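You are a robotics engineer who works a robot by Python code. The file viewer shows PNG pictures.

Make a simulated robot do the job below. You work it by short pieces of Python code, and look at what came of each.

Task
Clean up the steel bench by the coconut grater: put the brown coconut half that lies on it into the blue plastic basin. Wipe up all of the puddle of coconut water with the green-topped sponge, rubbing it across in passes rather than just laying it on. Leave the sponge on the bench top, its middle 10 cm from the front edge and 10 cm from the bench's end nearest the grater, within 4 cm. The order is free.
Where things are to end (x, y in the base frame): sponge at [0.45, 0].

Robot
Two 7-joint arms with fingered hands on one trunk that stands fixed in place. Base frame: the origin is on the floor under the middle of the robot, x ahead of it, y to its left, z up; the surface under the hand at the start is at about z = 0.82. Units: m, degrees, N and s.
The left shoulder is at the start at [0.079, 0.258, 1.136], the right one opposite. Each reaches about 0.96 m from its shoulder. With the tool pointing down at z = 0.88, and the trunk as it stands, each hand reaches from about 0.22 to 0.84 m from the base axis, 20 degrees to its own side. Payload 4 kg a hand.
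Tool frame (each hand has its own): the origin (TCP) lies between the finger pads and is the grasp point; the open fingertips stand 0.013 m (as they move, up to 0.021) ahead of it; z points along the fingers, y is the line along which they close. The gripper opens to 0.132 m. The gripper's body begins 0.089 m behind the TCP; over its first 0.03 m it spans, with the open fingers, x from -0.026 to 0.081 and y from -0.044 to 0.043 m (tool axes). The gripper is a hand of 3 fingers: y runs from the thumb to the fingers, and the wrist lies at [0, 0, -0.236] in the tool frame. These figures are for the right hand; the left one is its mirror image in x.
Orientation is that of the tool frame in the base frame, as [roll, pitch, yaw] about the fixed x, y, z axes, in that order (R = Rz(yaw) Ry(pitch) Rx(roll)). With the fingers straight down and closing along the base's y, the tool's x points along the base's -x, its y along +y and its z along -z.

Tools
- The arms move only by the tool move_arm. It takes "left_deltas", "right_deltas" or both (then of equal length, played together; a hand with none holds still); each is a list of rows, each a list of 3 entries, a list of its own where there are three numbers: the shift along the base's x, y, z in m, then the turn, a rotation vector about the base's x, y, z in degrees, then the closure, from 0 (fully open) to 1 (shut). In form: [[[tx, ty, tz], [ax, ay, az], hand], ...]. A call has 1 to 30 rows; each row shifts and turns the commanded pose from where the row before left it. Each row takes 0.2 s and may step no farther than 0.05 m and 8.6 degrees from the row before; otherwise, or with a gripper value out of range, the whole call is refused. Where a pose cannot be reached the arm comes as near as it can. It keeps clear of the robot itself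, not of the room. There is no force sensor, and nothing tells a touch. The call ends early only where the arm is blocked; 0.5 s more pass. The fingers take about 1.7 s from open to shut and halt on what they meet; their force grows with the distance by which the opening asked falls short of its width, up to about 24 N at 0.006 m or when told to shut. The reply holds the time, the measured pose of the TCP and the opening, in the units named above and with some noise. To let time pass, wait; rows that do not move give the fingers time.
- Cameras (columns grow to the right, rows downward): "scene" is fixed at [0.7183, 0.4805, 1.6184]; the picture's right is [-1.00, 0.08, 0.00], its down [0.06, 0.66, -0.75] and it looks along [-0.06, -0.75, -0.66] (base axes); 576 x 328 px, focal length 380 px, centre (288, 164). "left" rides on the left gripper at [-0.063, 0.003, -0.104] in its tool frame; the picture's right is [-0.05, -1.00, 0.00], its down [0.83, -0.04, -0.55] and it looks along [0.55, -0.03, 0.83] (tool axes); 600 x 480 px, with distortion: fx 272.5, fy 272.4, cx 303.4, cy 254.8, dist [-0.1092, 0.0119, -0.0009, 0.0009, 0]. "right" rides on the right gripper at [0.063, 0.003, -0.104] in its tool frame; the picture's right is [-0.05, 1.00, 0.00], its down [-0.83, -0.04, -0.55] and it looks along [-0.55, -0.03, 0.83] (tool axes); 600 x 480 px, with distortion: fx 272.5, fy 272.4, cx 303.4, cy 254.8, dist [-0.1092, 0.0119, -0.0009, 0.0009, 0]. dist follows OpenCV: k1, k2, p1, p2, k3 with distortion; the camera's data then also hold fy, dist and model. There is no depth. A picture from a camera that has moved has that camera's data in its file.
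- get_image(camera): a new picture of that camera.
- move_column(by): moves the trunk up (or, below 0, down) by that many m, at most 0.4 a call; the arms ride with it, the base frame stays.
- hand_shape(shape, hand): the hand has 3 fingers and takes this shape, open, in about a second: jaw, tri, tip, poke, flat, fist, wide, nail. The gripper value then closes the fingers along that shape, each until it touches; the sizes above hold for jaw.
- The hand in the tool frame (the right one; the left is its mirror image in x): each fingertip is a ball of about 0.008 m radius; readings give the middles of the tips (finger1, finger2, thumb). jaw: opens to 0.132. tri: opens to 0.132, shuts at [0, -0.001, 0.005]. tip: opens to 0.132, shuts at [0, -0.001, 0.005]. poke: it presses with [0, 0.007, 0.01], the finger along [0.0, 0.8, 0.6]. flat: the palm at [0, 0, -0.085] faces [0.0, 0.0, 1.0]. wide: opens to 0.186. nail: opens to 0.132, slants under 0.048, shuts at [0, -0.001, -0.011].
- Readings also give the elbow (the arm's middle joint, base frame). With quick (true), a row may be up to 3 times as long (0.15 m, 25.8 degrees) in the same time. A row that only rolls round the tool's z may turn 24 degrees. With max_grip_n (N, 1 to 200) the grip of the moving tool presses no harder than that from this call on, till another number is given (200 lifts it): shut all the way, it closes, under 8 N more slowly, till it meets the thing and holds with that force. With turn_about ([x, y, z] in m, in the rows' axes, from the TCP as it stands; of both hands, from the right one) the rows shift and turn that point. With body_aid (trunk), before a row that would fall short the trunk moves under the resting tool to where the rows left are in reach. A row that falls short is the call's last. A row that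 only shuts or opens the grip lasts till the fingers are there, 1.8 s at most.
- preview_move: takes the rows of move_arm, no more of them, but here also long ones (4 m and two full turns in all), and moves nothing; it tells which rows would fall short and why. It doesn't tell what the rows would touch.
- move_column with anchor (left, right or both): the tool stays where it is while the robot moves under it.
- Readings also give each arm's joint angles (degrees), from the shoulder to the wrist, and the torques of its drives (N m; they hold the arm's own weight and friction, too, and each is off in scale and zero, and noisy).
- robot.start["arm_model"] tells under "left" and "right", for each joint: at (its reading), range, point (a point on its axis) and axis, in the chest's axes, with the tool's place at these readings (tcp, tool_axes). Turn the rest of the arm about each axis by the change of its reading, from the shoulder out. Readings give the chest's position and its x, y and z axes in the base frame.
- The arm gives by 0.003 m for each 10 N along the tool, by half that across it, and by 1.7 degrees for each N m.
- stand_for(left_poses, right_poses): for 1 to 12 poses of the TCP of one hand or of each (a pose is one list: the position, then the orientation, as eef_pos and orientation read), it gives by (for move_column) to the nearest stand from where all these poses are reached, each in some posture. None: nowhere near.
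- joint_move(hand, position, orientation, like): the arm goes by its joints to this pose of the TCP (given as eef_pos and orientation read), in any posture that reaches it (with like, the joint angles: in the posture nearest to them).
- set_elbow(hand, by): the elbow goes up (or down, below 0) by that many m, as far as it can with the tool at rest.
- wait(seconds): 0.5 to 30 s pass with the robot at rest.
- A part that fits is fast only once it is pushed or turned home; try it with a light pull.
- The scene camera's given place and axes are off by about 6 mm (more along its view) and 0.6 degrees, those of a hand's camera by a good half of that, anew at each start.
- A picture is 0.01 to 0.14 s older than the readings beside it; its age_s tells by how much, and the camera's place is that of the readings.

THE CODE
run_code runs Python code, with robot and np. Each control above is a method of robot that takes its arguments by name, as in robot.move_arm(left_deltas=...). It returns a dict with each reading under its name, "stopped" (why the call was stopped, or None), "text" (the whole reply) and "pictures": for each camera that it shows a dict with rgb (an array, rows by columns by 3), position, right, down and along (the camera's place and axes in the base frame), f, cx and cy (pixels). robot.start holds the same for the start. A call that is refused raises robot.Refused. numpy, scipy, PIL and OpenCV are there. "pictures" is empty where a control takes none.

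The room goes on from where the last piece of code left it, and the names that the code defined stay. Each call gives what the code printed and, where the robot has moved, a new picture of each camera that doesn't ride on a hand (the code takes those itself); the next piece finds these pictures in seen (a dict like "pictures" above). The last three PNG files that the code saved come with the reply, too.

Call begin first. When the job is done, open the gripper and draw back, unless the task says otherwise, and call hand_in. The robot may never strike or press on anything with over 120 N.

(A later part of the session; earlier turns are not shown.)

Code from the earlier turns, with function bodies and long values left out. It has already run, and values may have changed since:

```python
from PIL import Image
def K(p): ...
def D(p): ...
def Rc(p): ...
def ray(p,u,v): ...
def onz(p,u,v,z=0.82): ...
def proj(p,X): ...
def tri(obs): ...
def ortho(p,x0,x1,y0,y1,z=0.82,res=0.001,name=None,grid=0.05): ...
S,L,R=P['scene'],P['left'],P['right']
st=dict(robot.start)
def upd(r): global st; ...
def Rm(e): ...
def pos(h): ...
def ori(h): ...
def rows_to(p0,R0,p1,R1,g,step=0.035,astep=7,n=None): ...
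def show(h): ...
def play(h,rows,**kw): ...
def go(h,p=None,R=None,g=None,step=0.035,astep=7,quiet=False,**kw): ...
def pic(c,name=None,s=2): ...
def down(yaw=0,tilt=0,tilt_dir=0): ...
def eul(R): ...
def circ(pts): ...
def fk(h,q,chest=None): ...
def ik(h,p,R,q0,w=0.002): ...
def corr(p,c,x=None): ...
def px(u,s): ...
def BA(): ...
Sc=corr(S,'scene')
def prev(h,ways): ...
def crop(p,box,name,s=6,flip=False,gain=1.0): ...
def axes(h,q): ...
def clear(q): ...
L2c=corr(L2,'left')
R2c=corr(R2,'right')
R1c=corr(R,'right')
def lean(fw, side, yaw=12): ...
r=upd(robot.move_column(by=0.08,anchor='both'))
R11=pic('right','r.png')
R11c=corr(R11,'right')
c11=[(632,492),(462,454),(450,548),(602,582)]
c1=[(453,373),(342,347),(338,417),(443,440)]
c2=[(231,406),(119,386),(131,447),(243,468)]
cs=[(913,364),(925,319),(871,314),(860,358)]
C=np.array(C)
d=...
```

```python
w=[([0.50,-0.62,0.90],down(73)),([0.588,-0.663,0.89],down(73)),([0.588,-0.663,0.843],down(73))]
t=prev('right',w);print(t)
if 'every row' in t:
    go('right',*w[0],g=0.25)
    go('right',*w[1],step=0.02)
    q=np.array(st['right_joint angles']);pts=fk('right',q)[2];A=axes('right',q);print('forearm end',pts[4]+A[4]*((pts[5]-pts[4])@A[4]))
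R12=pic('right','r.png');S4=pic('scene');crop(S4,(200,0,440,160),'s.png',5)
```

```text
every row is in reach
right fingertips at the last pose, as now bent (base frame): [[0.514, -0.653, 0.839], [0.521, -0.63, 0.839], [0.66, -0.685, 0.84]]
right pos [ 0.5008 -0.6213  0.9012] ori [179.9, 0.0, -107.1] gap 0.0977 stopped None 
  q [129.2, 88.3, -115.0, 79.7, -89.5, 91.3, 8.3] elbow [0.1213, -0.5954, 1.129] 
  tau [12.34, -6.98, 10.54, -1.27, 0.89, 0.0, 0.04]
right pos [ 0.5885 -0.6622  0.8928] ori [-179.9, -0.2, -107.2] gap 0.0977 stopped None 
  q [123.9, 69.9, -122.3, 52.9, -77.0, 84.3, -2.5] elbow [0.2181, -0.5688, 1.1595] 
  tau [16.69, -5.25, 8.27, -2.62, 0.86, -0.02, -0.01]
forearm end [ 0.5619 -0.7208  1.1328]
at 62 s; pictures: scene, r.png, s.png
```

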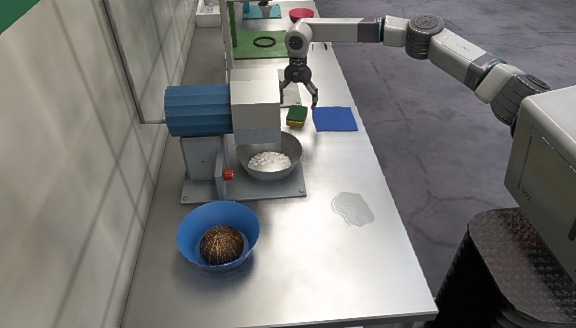

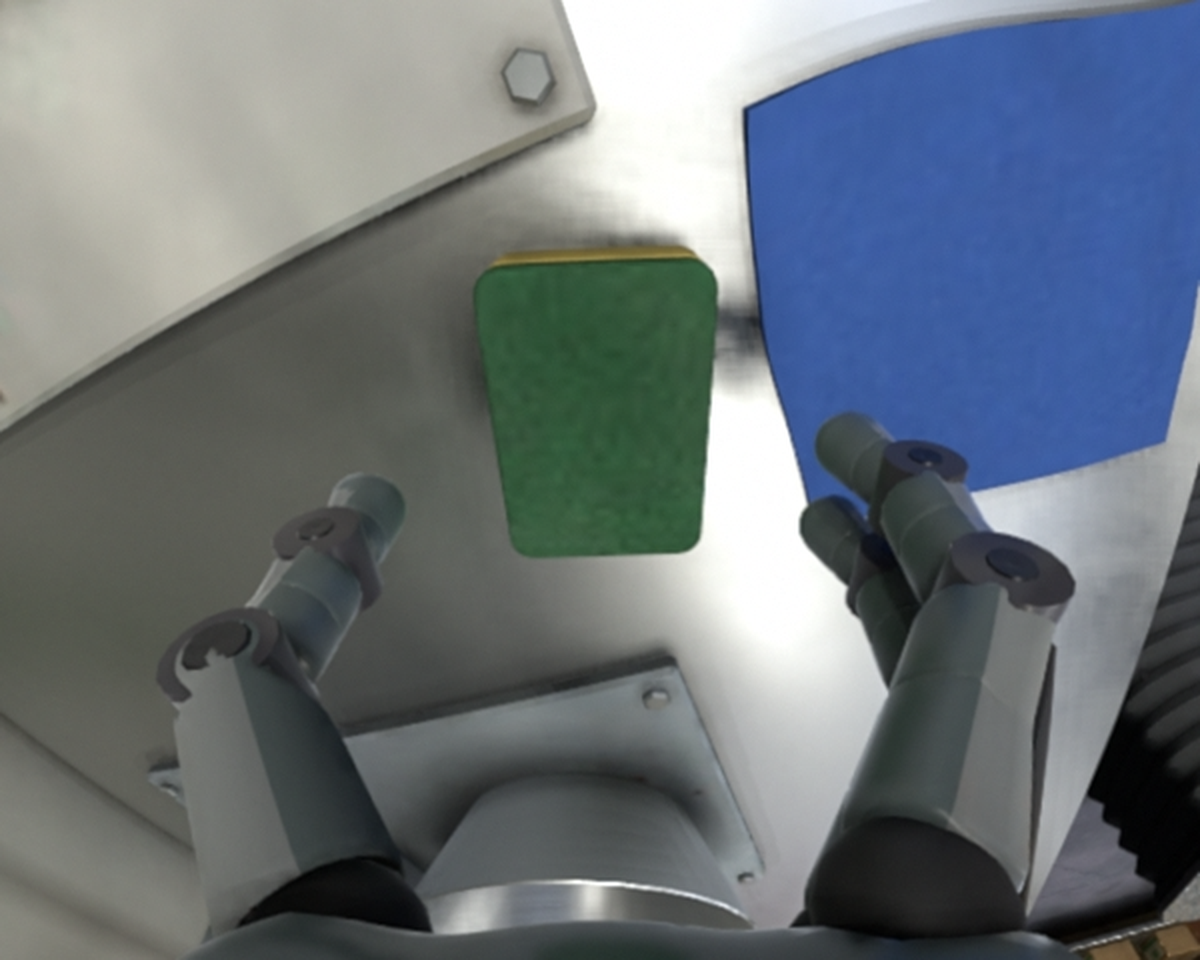

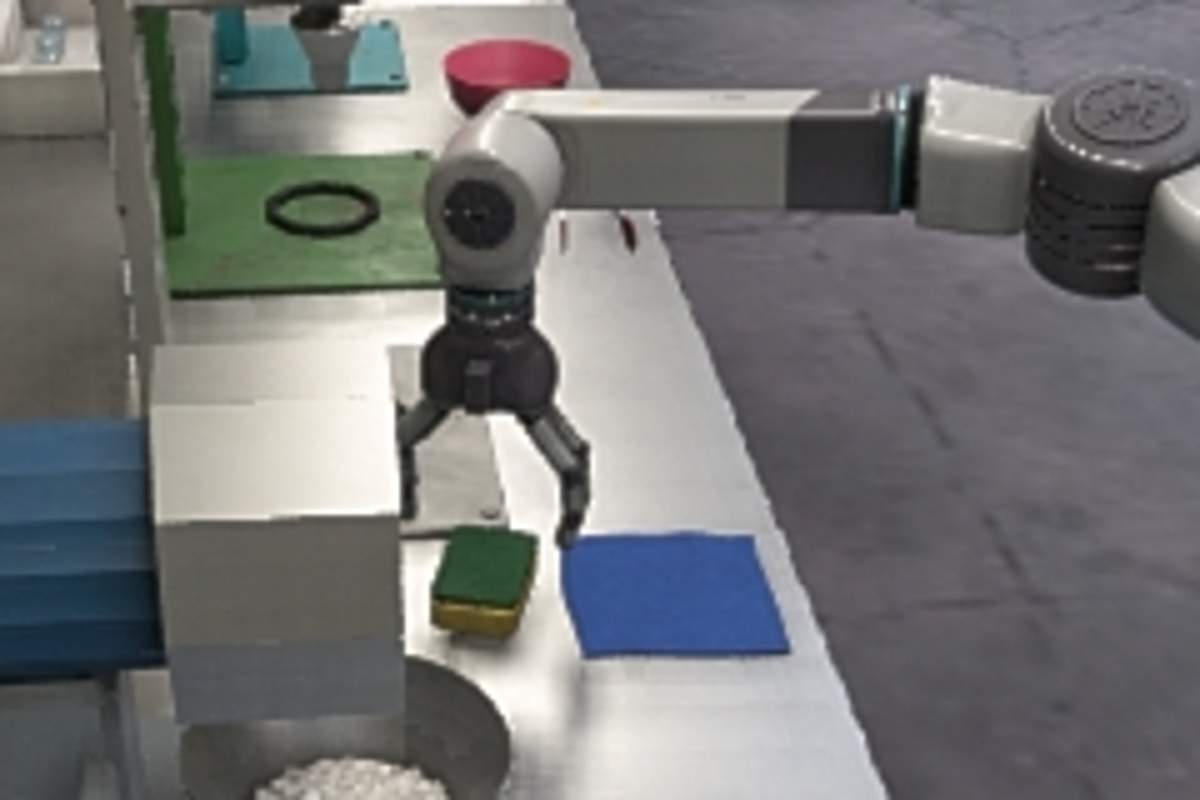

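```python
R12c=corr(R12,'right')
c12=[(701,552),(719,258),(472,268),(515,558)]
C=[]
for a,b,e in zip(c11,c1,c12):
    X,res=tri([(R11c,*px(a,2)),(R1c,*px(b,2)),(R12c,*px(e,2))]);print(X,res);C.append(X)
for z in [0.846,0.85]:
    Q=np.array([onz(R12c,*px(e,2),z) for e in c12]);d=(Q[0]-Q[1]+Q[3]-Q[2]);print(z,Q.mean(0),[round(np.linalg.norm(Q[i]-Q[(i+1)%4]),4) for i in range(4)],np.degrees(np.arctan2(d[1],d[0])))
print('cloth corner',tri([(R11c,*px((679,400),2)),(R12c,*px((411,405),2))])[0]*0, tri([(R11c,*px((411,405),2)),(R12c,*px((748,108),2)),(R1c,*px((311,320),2))]))
print('bolt',tri([(R11c,*px((386,493),2)),(R12c,*px((528,75),2)),(R1c,*px((300,381),2))]))
```

```text
[ 0.5709 -0.6067  0.8465] [array([ 1.6, -0. ]), array([-1. , -0.6]), array([-1.7,  0.1])]
[ 0.5421 -0.6976  0.8465] [array([ 0.7, -0.7]), array([-1.1, -0.2]), array([-2. ,  2.2])]
[ 0.6032 -0.7175  0.8489] [array([-0.4, -0.4]), array([-0.2, -0.6]), array([-2.1,  2.5])]
[ 0.6329 -0.6271  0.8483] [array([ 0.8, -0.9]), array([-0.6, -0.1]), array([-1.7,  1.1])]
0.846 [ 0.5863 -0.662   0.846 ] [np.float64(0.0967), np.float64(0.0648), np.float64(0.0968), np.float64(0.0659)] 72.22955896951512
0.85 [ 0.5857 -0.6638  0.85  ] [np.float64(0.0942), np.float64(0.0631), np.float64(0.0943), np.float64(0.0642)] 72.22955896951515
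cloth corner [ 0. -0.  0.] (array([ 0.5217, -0.7284,  0.8259]), [array([-0.3, -0.2]), array([-1.5,  2.8]), array([-0.6, -0.4])])
bolt (array([ 0.5736, -0.7541,  0.8316]), [array([ 0.2, -0.6]), array([-1.5,  3. ]), array([-0.9, -0.2])])
at 62 s; pictures: none, as the robot has not moved
```

```python
go('right',[0.5865,-0.6625,0.860],down(72.5),g=0.3,step=0.012,quiet=True)
go('right',[0.5865,-0.6625,0.8415],down(72.5),step=0.006)
play('right',[[[0,0,0],[0,0,0],g] for g in [0.36,0.42,0.48,0.54,0.6,0.66,0.66,0.66,0.66]],max_grip_n=20);show('right');print(st['right_fingertips'])
R13=pic('right','r.png');S4=pic('scene');crop(S4,(260,60,370,150),'s.png',10)
```

```text
right pos [ 0.5886 -0.6651  0.8401] ori [180.0, 0.2, -107.7] gap 0.0919 stopped None 
  q [116.6, 69.0, -121.7, 51.0, -73.8, 78.6, -3.3] elbow [0.2301, -0.5666, 1.143] 
  tau [17.97, -2.81, 8.38, -3.31, 0.83, -0.02, 0.04]
right pos [ 0.5885 -0.6651  0.8402] ori [180.0, 0.2, -107.7] gap 0.0398 stopped None 
  q [116.6, 69.1, -121.8, 51.1, -73.8, 78.6, -3.3] elbow [0.2277, -0.5627, 1.1446] 
  tau [17.3, -3.45, 8.16, -3.63, 0.92, -0.03, 0.03]
[[0.0125, 0.0281, 0.0053], [-0.0116, 0.0277, 0.0049], [0.0002, -0.0301, 0.0037]]
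at 67 s; pictures: scene, r.png, s.png
```

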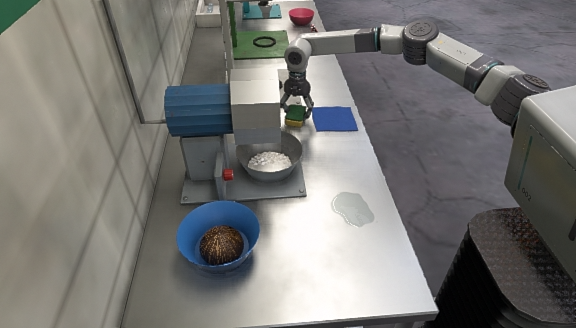

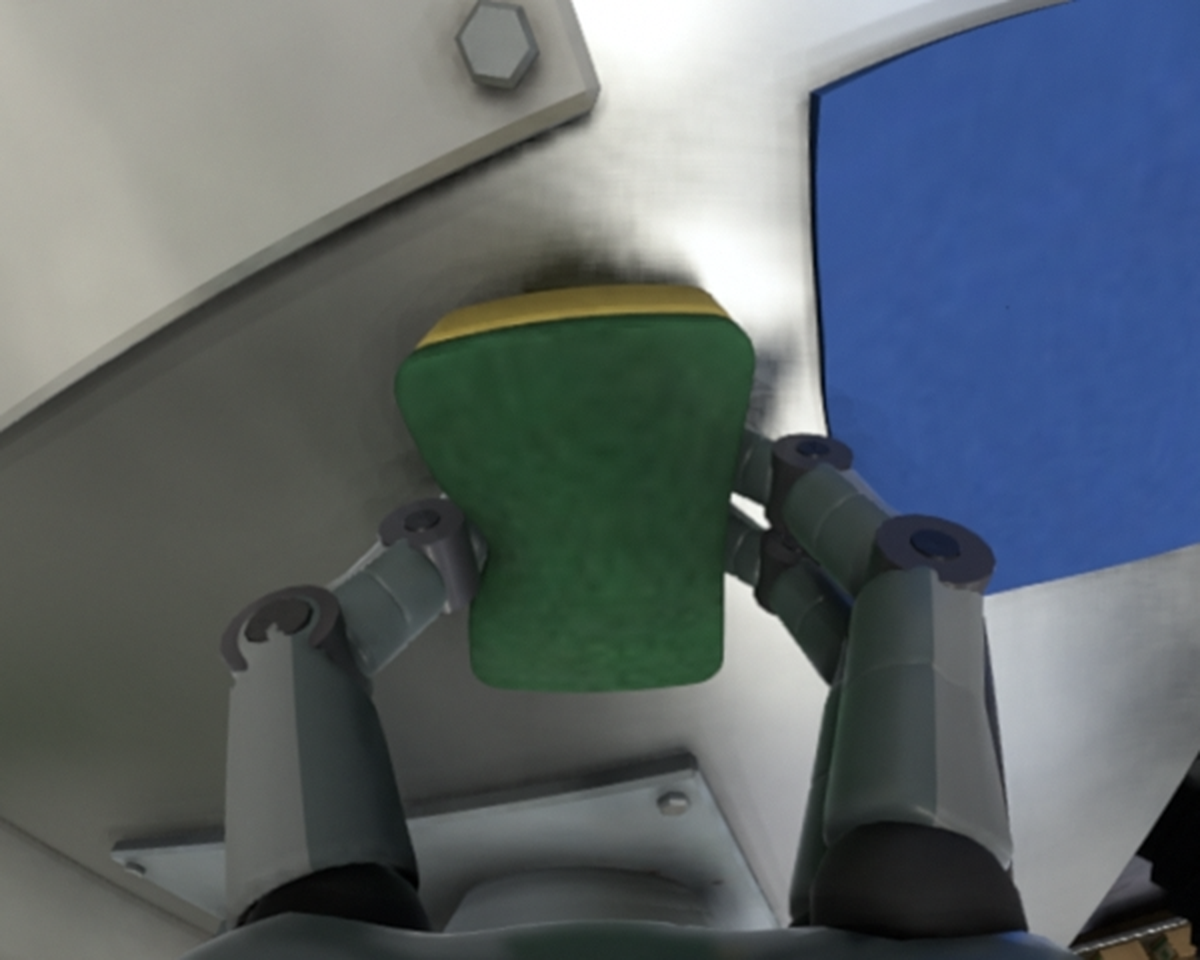

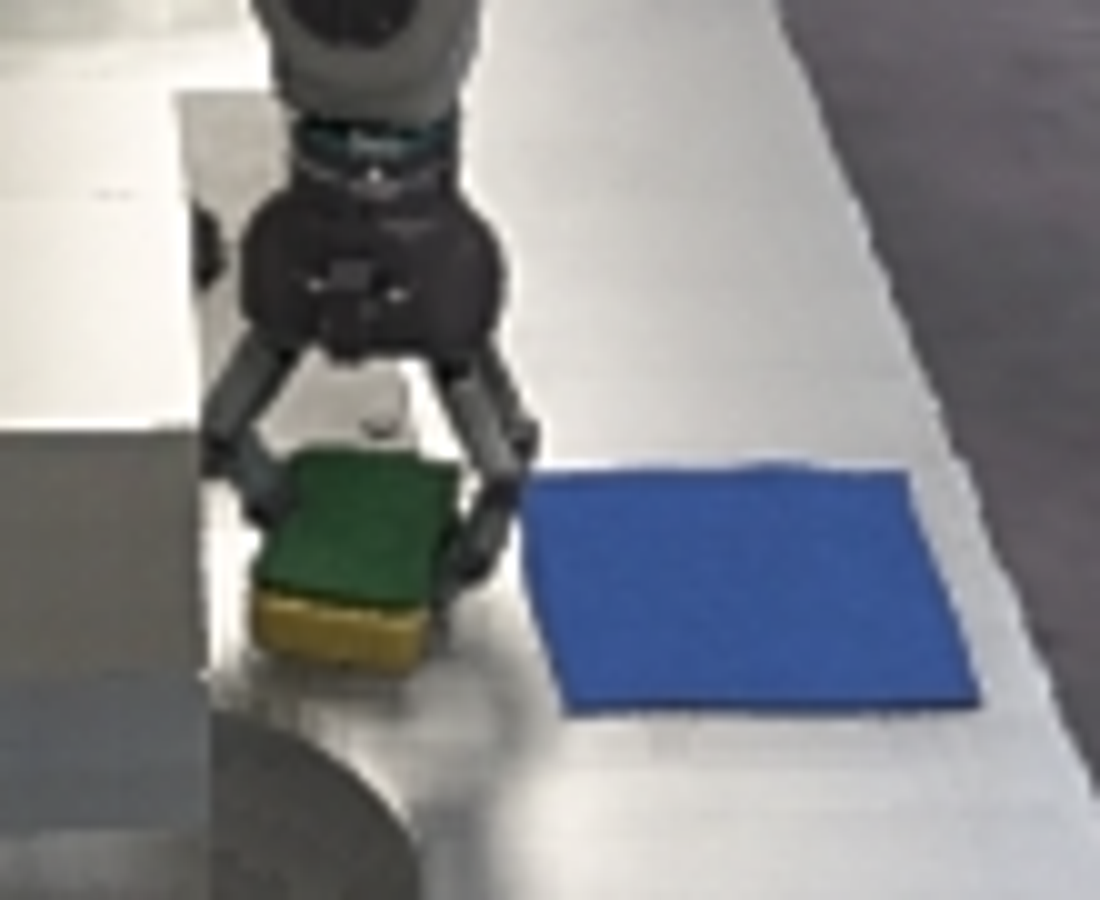

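```python
play('right',[[[0,0,0],[0,0,0],0.6]]*4);print(st['right_finger_gap'],st['right_fingertips'])
upd(robot.wait(seconds=0.6));print(st['right_finger_gap'])
play('right',[[[0,0,0.006],[0,0,0],0.6]]*5);show('right');print(st['right_fingertips'])
R14=pic('right','r.png');S4=pic('scene');crop(S4,(260,60,370,150),'s.png',10)
```

```text
0.0435 [[0.0122, 0.0287, 0.005], [-0.0119, 0.0291, 0.0045], [-0.0001, -0.0292, 0.0029]]
0.0458
right pos [ 0.5904 -0.6632  0.8696] ori [179.8, 0.2, -107.6] gap 0.0468 stopped None 
  q [119.7, 69.5, -120.7, 51.4, -75.8, 82.1, -3.0] elbow [0.2261, -0.564, 1.1525] 
  tau [16.68, -4.39, 7.62, -3.27, 0.79, 0.11, 0.09]
[[0.0115, 0.0323, 0.0055], [-0.0125, 0.0321, 0.0057], [-0.0008, -0.0345, 0.0048]]
at 71 s; pictures: scene, r.png, s.png
```

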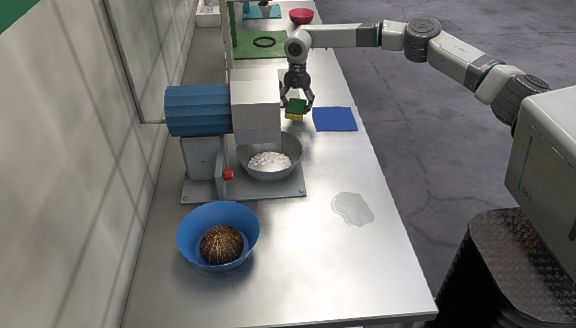

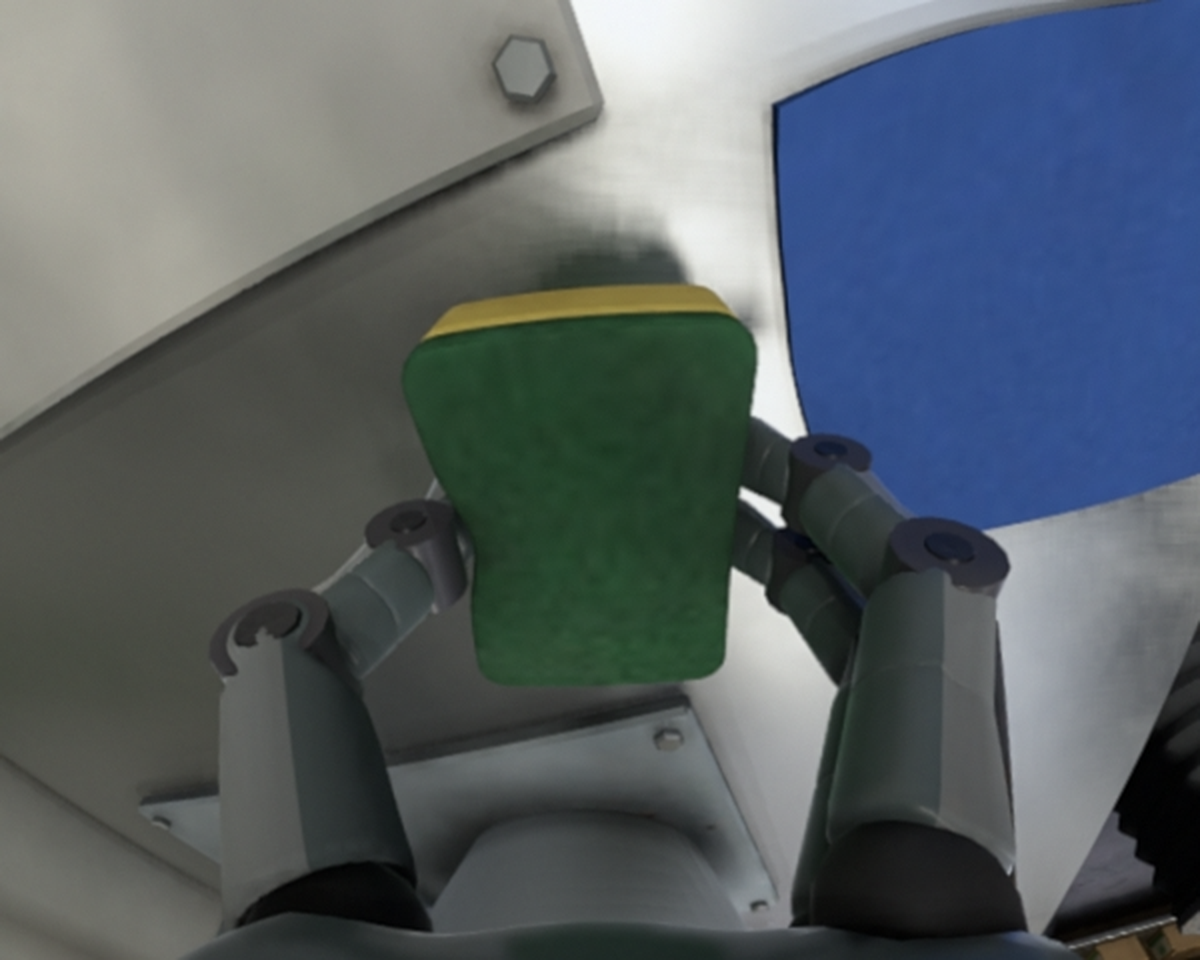

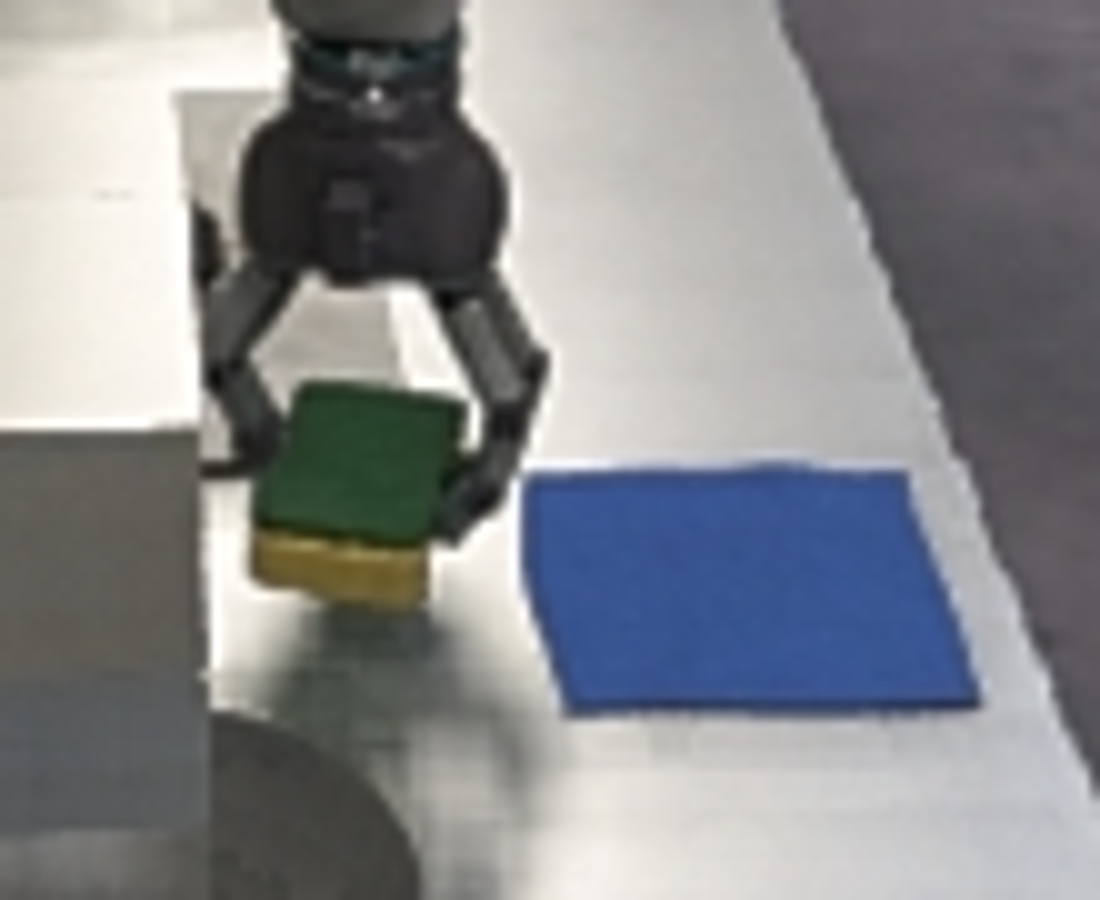

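```python
w=[([0.50,-0.62,0.90],down(65)),([0.46,-0.45,0.92],down(30)),([0.45,-0.30,0.93],down(0))]
t=prev('right',w+[([0.45,-0.34,0.838],down(0)),([0.45,-0.10,0.838],down(0)),([0.505,-0.10,0.838],down(0)),([0.505,-0.34,0.838],down(0))]);print(t)
if 'every row' in t:
    for a in w: go('right',*a,step=0.025,astep=6,quiet=True)
show('right')
R15=pic('right','r.png');L15=pic('left');crop(L15,(200,170,400,330),'l.png',6,True,1.3)
ortho(corr(R15,'right'),0.35,0.62,-0.38,-0.06,z=0.821,res=0.0004,name='o.png',grid=0.02);
```

```text
every row is in reach
right fingertips at the last pose, as now bent (base frame): [[0.491, -0.31, 0.833], [0.515, -0.31, 0.833], [0.503, -0.376, 0.834]]
right pos [ 0.4511 -0.2995  0.9334] ori [-179.8, 0.2, -179.9] gap 0.047 stopped None 
  q [121.4, 74.5, -104.9, 118.0, -84.3, 90.6, 132.8] elbow [0.1986, -0.5761, 1.1622] 
  tau [13.23, -2.34, 9.89, -2.34, 1.0, -0.01, 0.03]
at 76 s; pictures: scene, r.png, l.png, o.png
```

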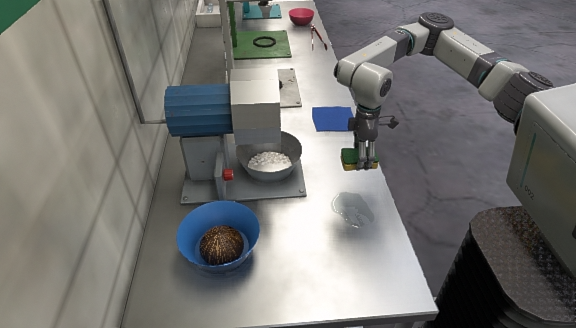

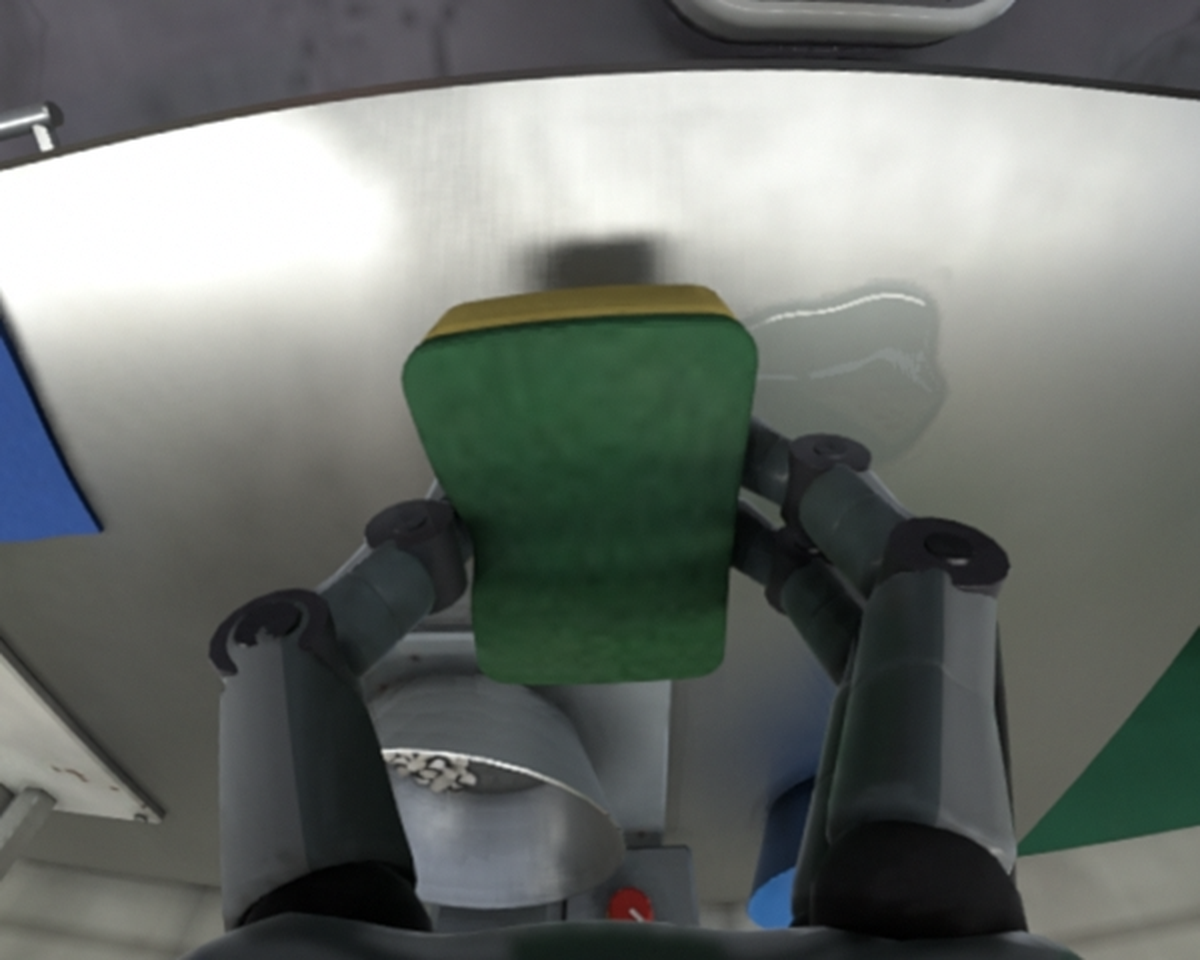

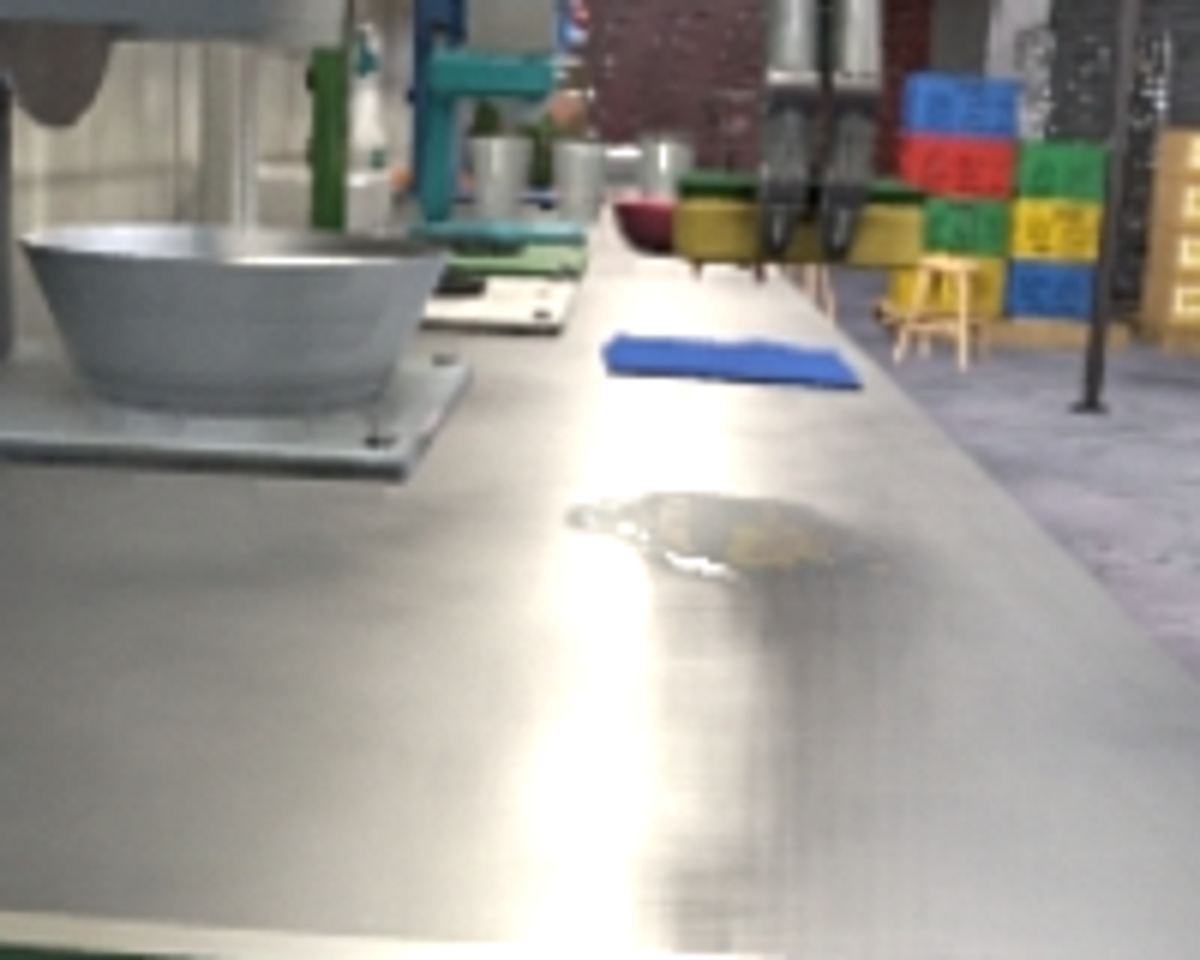

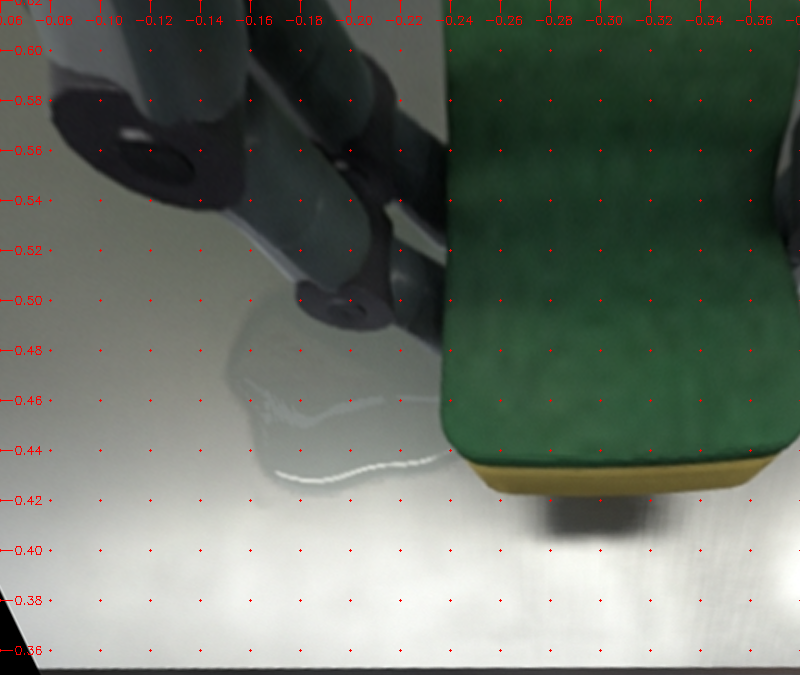

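```python
go('right',[0.455,-0.335,0.855],down(0),step=0.015)
ref=pic('right')
def sponge_shift(a,b):
    out=[]
    for box in [(215,150,365,185),(235,320,365,350)]:
        x0,y0,x1,y1=box
        def edge(p):
            im=p['rgb'].astype(float)[y0:y1,x0+25:x1-25];g=im[...,1]-im[...,0]
            return (g>18).sum(0).mean()
        out.append(round(edge(b)-edge(a),2))
    return out
for k in range(7):
    dz=-0.004 if k<3 else -0.002
    play('right',[[[0,0,dz/2],[0,0,0],0.6]]*2);p=pic('right')
    print(pos('right'),st['right_finger_gap'],sponge_shift(ref,p),st['right_joint torques'][:4])
    if pos('right')[2]<0.8375: break
R16=pic('right','r.png');L16=pic('left');crop(L16,(230,200,350,290),'l.png',10,True,1.2)
```

```text
right pos [ 0.4551 -0.3354  0.8546] ori [179.9, 0.0, -179.8] gap 0.047 stopped None 
  q [113.0, 79.3, -106.3, 116.5, -91.0, 83.4, 126.9] elbow [0.1774, -0.5867, 1.1349] 
  tau [13.12, -0.71, 9.75, -0.64, 0.86, 0.0, 0.0]
[ 0.4558 -0.3361  0.8503] 0.047 [np.float64(0.35), np.float64(0.27)] [12.79, -1.09, 9.31, -0.71]
[ 0.4555 -0.3364  0.8457] 0.047 [np.float64(0.12), np.float64(0.1)] [12.56, -0.75, 8.98, -0.96]
[ 0.4529 -0.3362  0.8424] 0.047 [np.float64(0.18), np.float64(0.18)] [13.1, -1.52, 9.36, -1.02]
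[ 0.4559 -0.3358  0.8395] 0.047 [np.float64(0.54), np.float64(1.54)] [12.19, -1.14, 9.65, -0.64]
[ 0.455  -0.3353  0.8382] 0.0466 [np.float64(-0.75), np.float64(3.66)] [12.22, -0.05, 8.75, -0.33]
[ 0.4554 -0.3358  0.8368] 0.0466 [np.float64(-2.84), np.float64(5.96)] [11.48, -1.09, 8.61, -0.92]
at 82 s; pictures: scene, r.png, l.png
```

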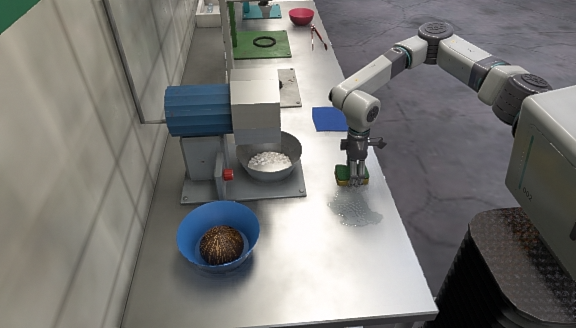

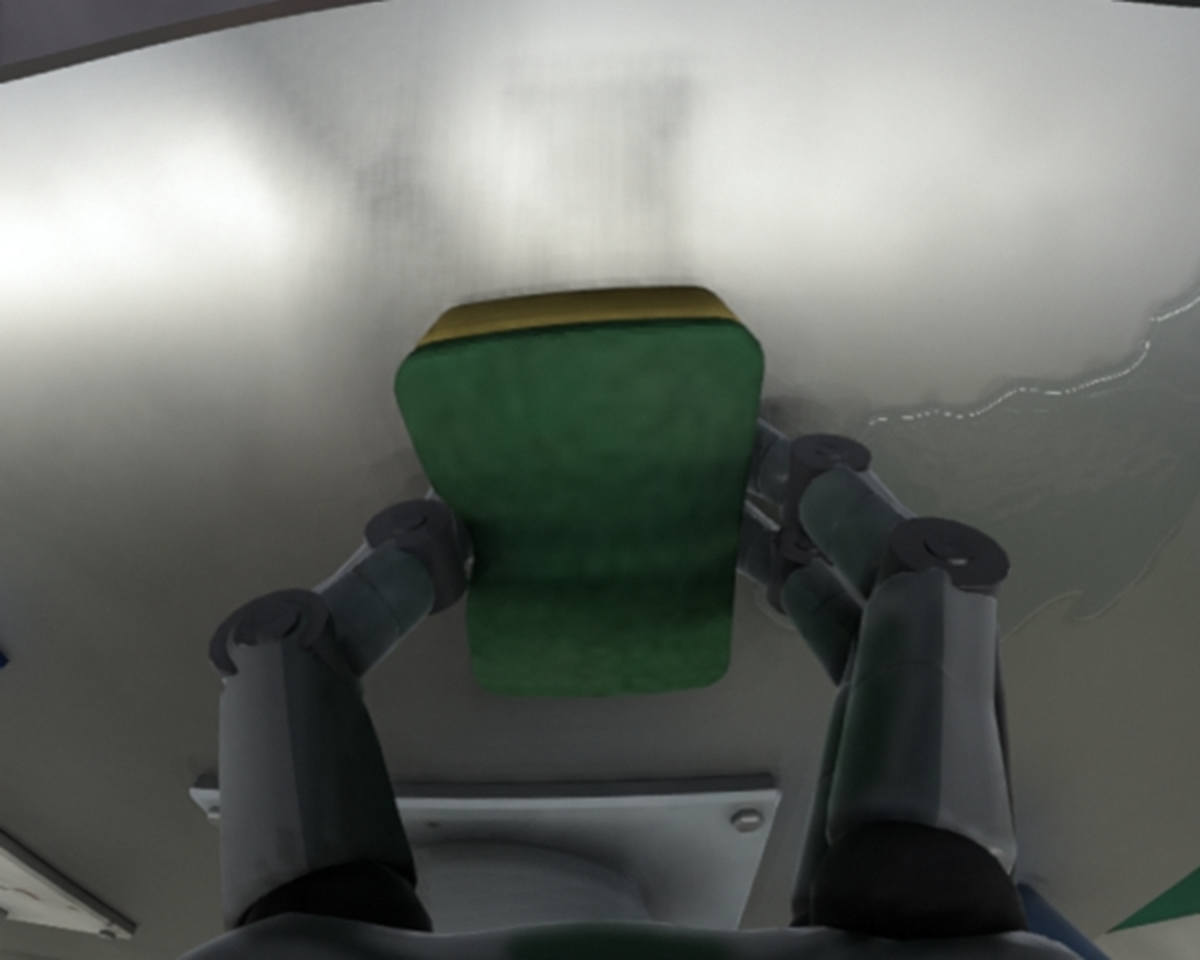

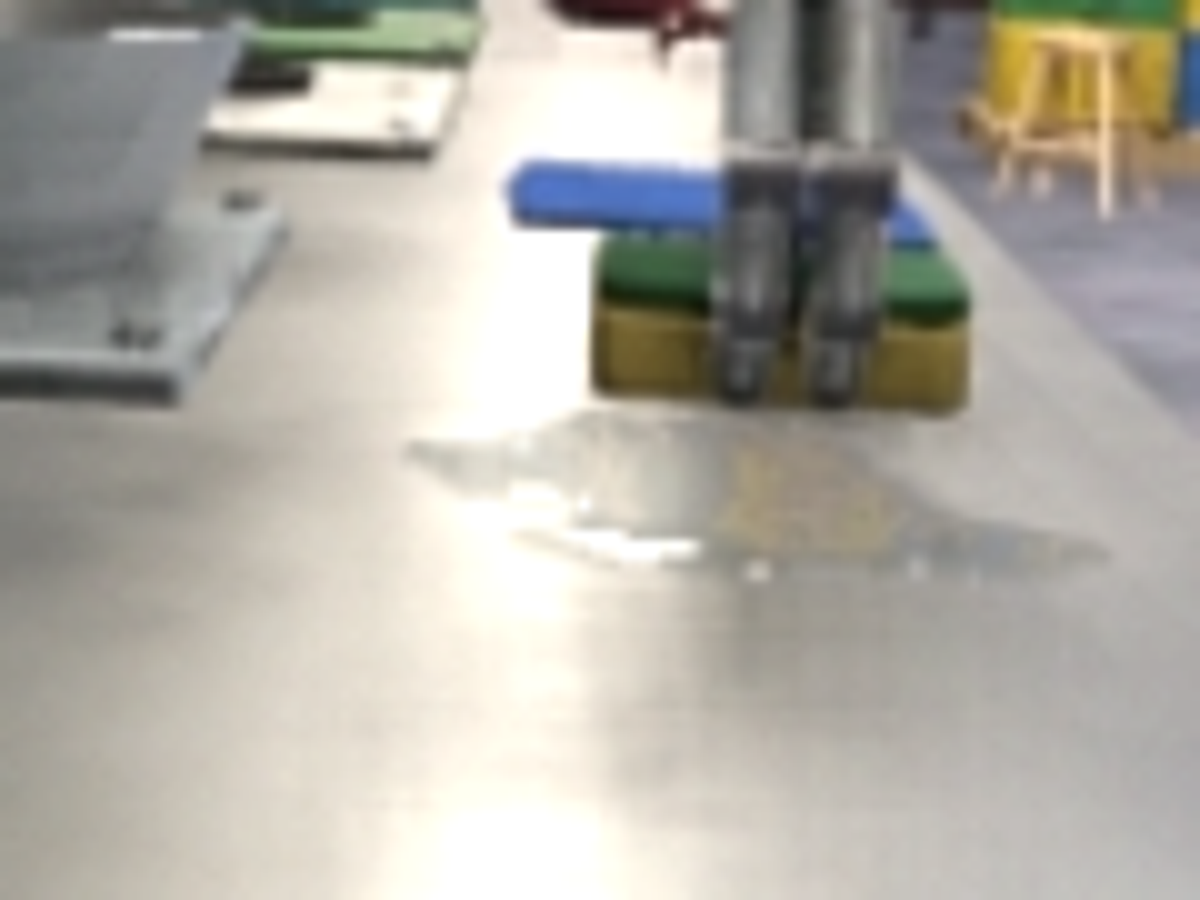

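```python
def avgpic(c,n=4):
    ps=[pic(c) for _ in range(n)];p=dict(ps[-1]);p['rgb']=np.mean([q['rgb'].astype(float) for q in ps],0);return p
S5=avgpic('scene',3)
a=ortho(corr(S,'scene'),0.33,0.63,-0.40,-0.04,z=0.821,res=0.0005,grid=0.02)
b=ortho(corr(S5,'scene'),0.33,0.63,-0.40,-0.04,z=0.821,res=0.0005,grid=0.02)
Image.fromarray(np.hstack([a,b])).save('o.png')
```

```text
at 82 s; pictures: o.png
```

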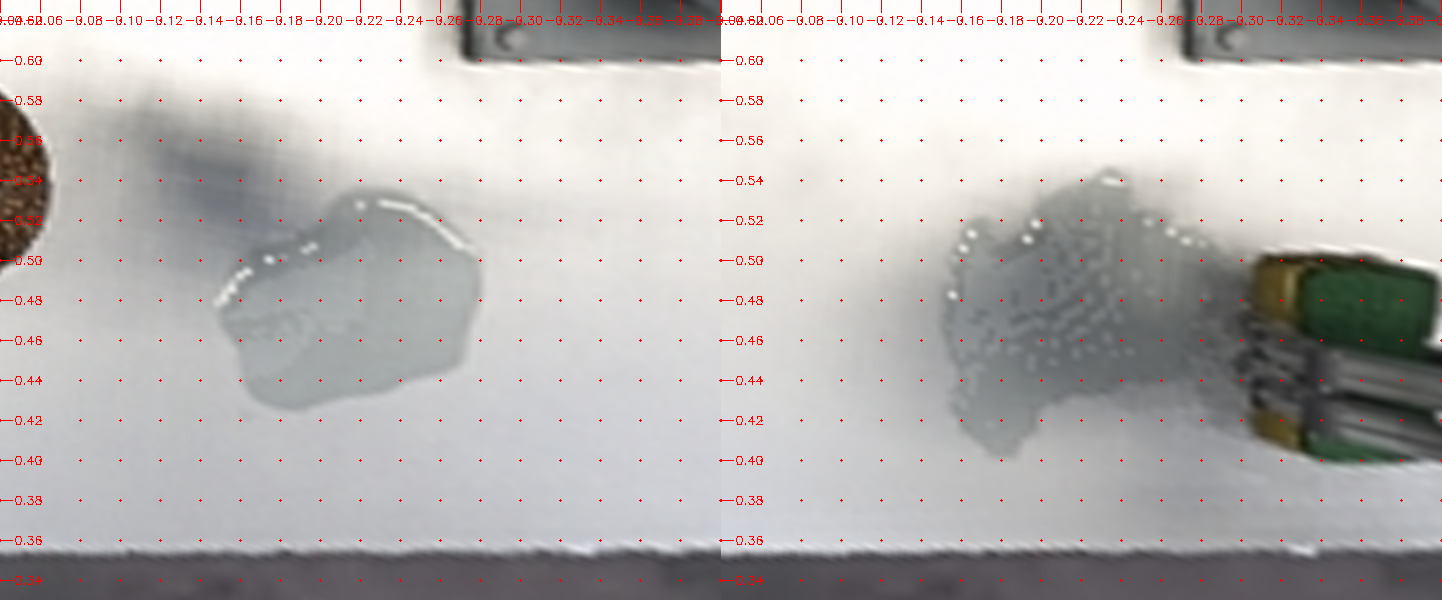

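```python
def slide(dx,dy,dz=0,step=0.01,g=0.6):
    n=int(max(1,np.ceil(np.linalg.norm([dx,dy,dz])/step)));return [[[dx/n,dy/n,dz/n],[0,0,0],g] for _ in range(n)]
def look(n=2):
    global Sx,Rx
    Sx=avgpic('scene',n);Rx=pic('right','r.png')
    ortho(corr(Sx,'scene'),0.33,0.63,-0.42,0.02,z=0.821,res=0.0004,grid=0.04,name='o.png')
play('right',slide(-0.015,0,0,0.005)+slide(0,0.115));show('right');Rm1=pic('right','rmid.png')
play('right',slide(0,0.115));show('right')
look()
```

```text
right pos [ 0.4392 -0.22    0.8358] ori [180.0, 0.1, -179.9] gap 0.0467 stopped None 
  q [112.7, 62.7, -108.6, 120.6, -91.4, 79.0, 147.3] elbow [0.2646, -0.5443, 1.1433] 
  tau [13.93, -0.75, 8.09, -0.15, 0.93, -0.39, 0.11]
right pos [ 0.439  -0.1032  0.8374] ori [180.0, 0.1, -179.9] gap 0.0467 stopped None 
  q [110.2, 41.8, -105.7, 114.8, -89.7, 77.9, 162.2] elbow [0.3547, -0.4629, 1.1507] 
  tau [17.26, 1.18, 8.85, -1.07, 0.78, -0.33, 0.03]
at 88 s; pictures: scene, rmid.png, r.png, o.png
```

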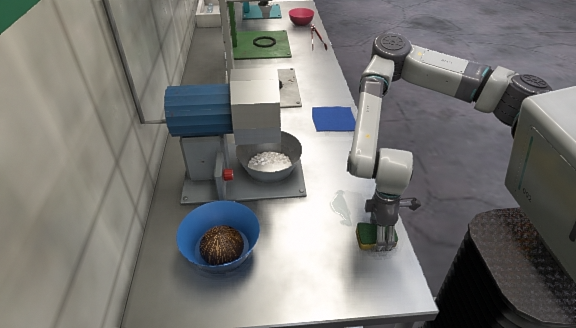

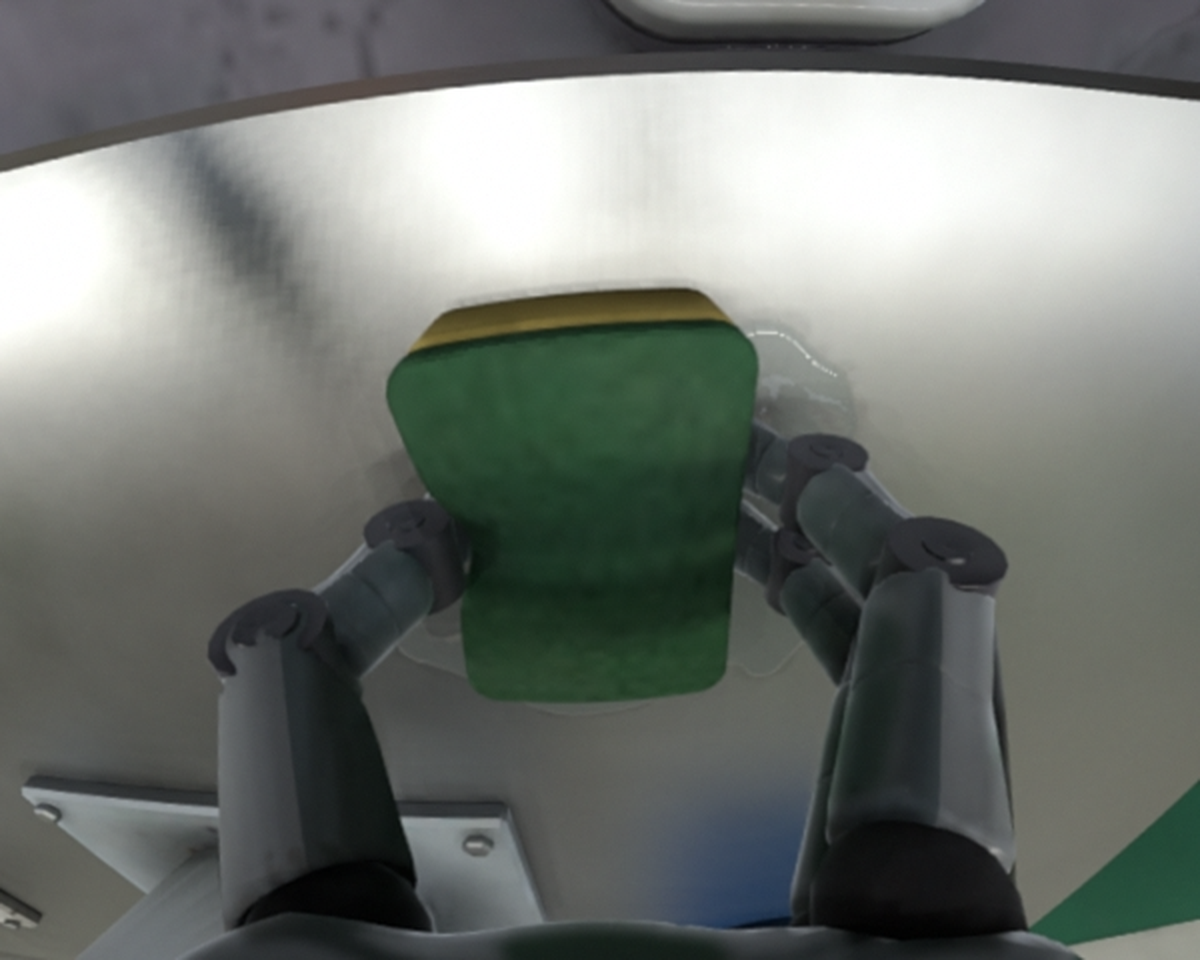

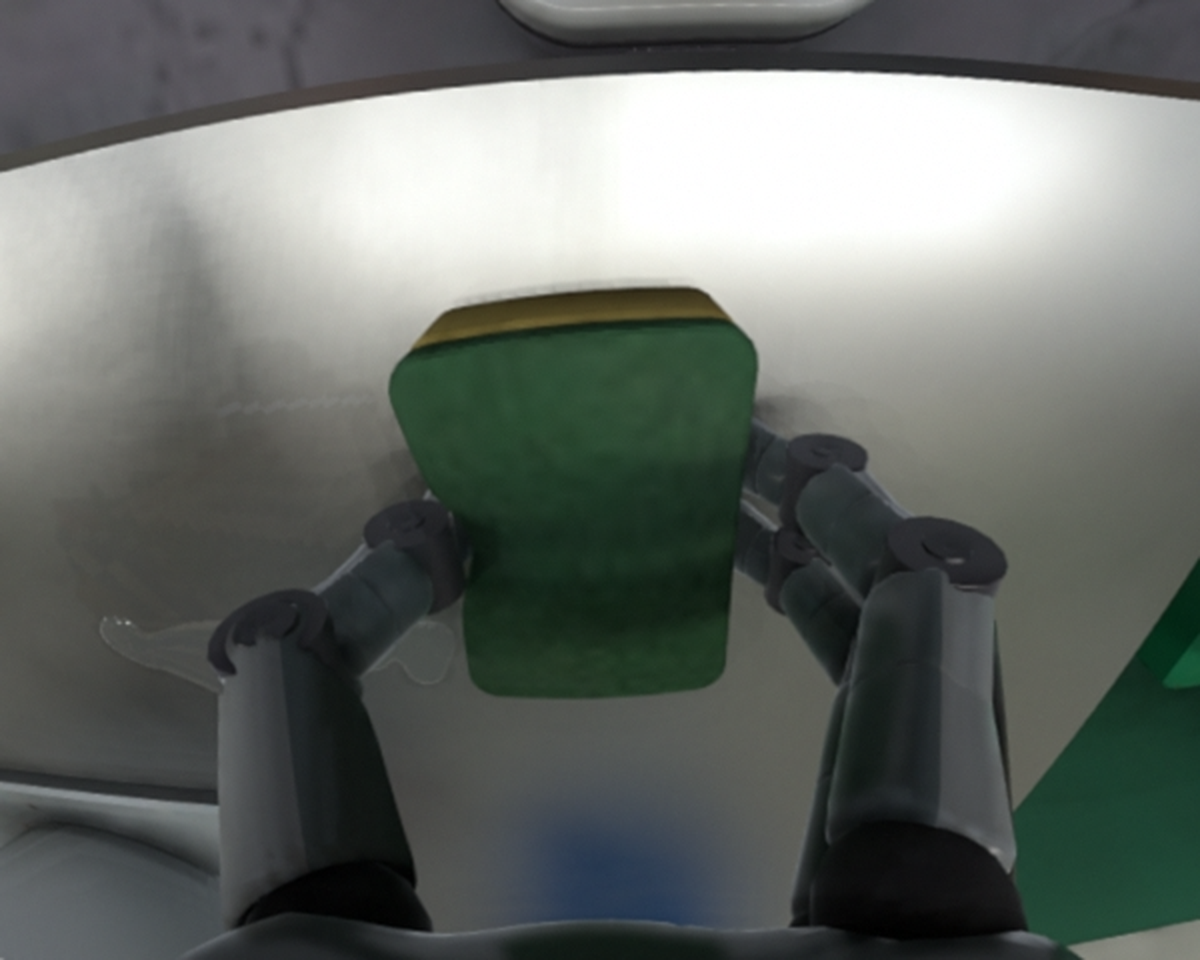

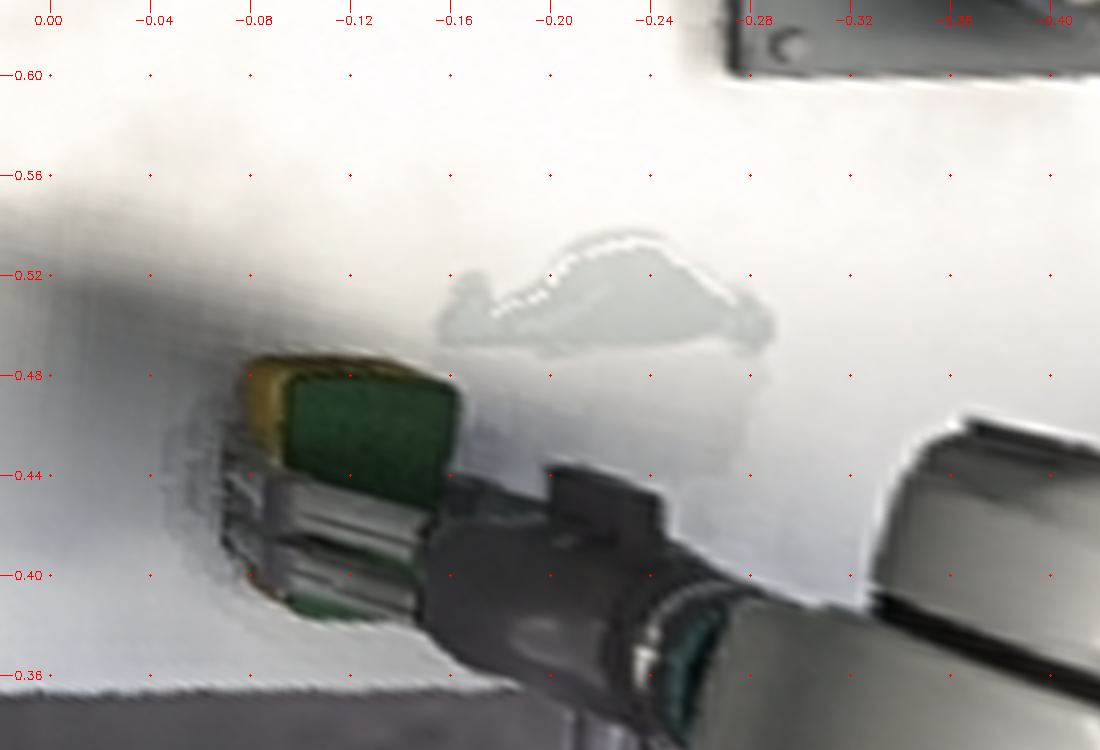

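```python
qn=np.array(st['right_joint angles'])
for p_ in [[0.512,-0.10,0.837],[0.512,-0.22,0.837],[0.512,-0.28,0.837],[0.512,-0.33,0.837]]:
    qn,e=ik('right',np.array(p_),down(0),qn,w=0.01);print(p_,np.round(qn),round(e,3),clear(qn)[0])
if clear(qn)[0]>0.085:
    play('right',slide(0.073,0)+slide(0,-0.115));show('right');print(clear(np.array(st['right_joint angles']))[0])
    play('right',slide(0,-0.112));show('right');print(clear(np.array(st['right_joint angles']))[0])
look()
```

```text
[0.512, -0.1, 0.837] [ 109.   38. -105.  100.  -87.   78.  152.] 0.008 0.16644586561496427
[0.512, -0.22, 0.837] [ 110.   56. -107.  106.  -89.   79.  139.] 0.008 0.11203311371727975
[0.512, -0.28, 0.837] [ 111.   64. -107.  106.  -89.   79.  131.] 0.004 0.1100102974213224
[0.512, -0.33, 0.837] [ 111.   70. -108.  105.  -90.   80.  124.] 0.004 0.11641726334581559
right pos [ 0.5105 -0.2189  0.8365] ori [179.8, 0.0, 179.7] gap 0.0475 stopped None 
  q [110.6, 55.9, -106.9, 106.6, -88.7, 78.5, 140.4] elbow [0.2962, -0.5231, 1.146] 
  tau [16.45, -0.2, 8.94, -1.71, 0.62, 0.26, -0.03]
0.11711945127994591
right pos [ 0.5138 -0.3327  0.8364] ori [179.8, 0.0, 179.7] gap 0.0475 stopped None 
  q [110.0, 70.6, -106.1, 105.2, -90.0, 80.3, 124.6] elbow [0.2195, -0.567, 1.1342] 
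  tau [14.04, -0.1, 8.61, -1.79, 0.43, 0.33, -0.04]
0.12014983012132574
at 95 s; pictures: scene, r.png, o.png
```

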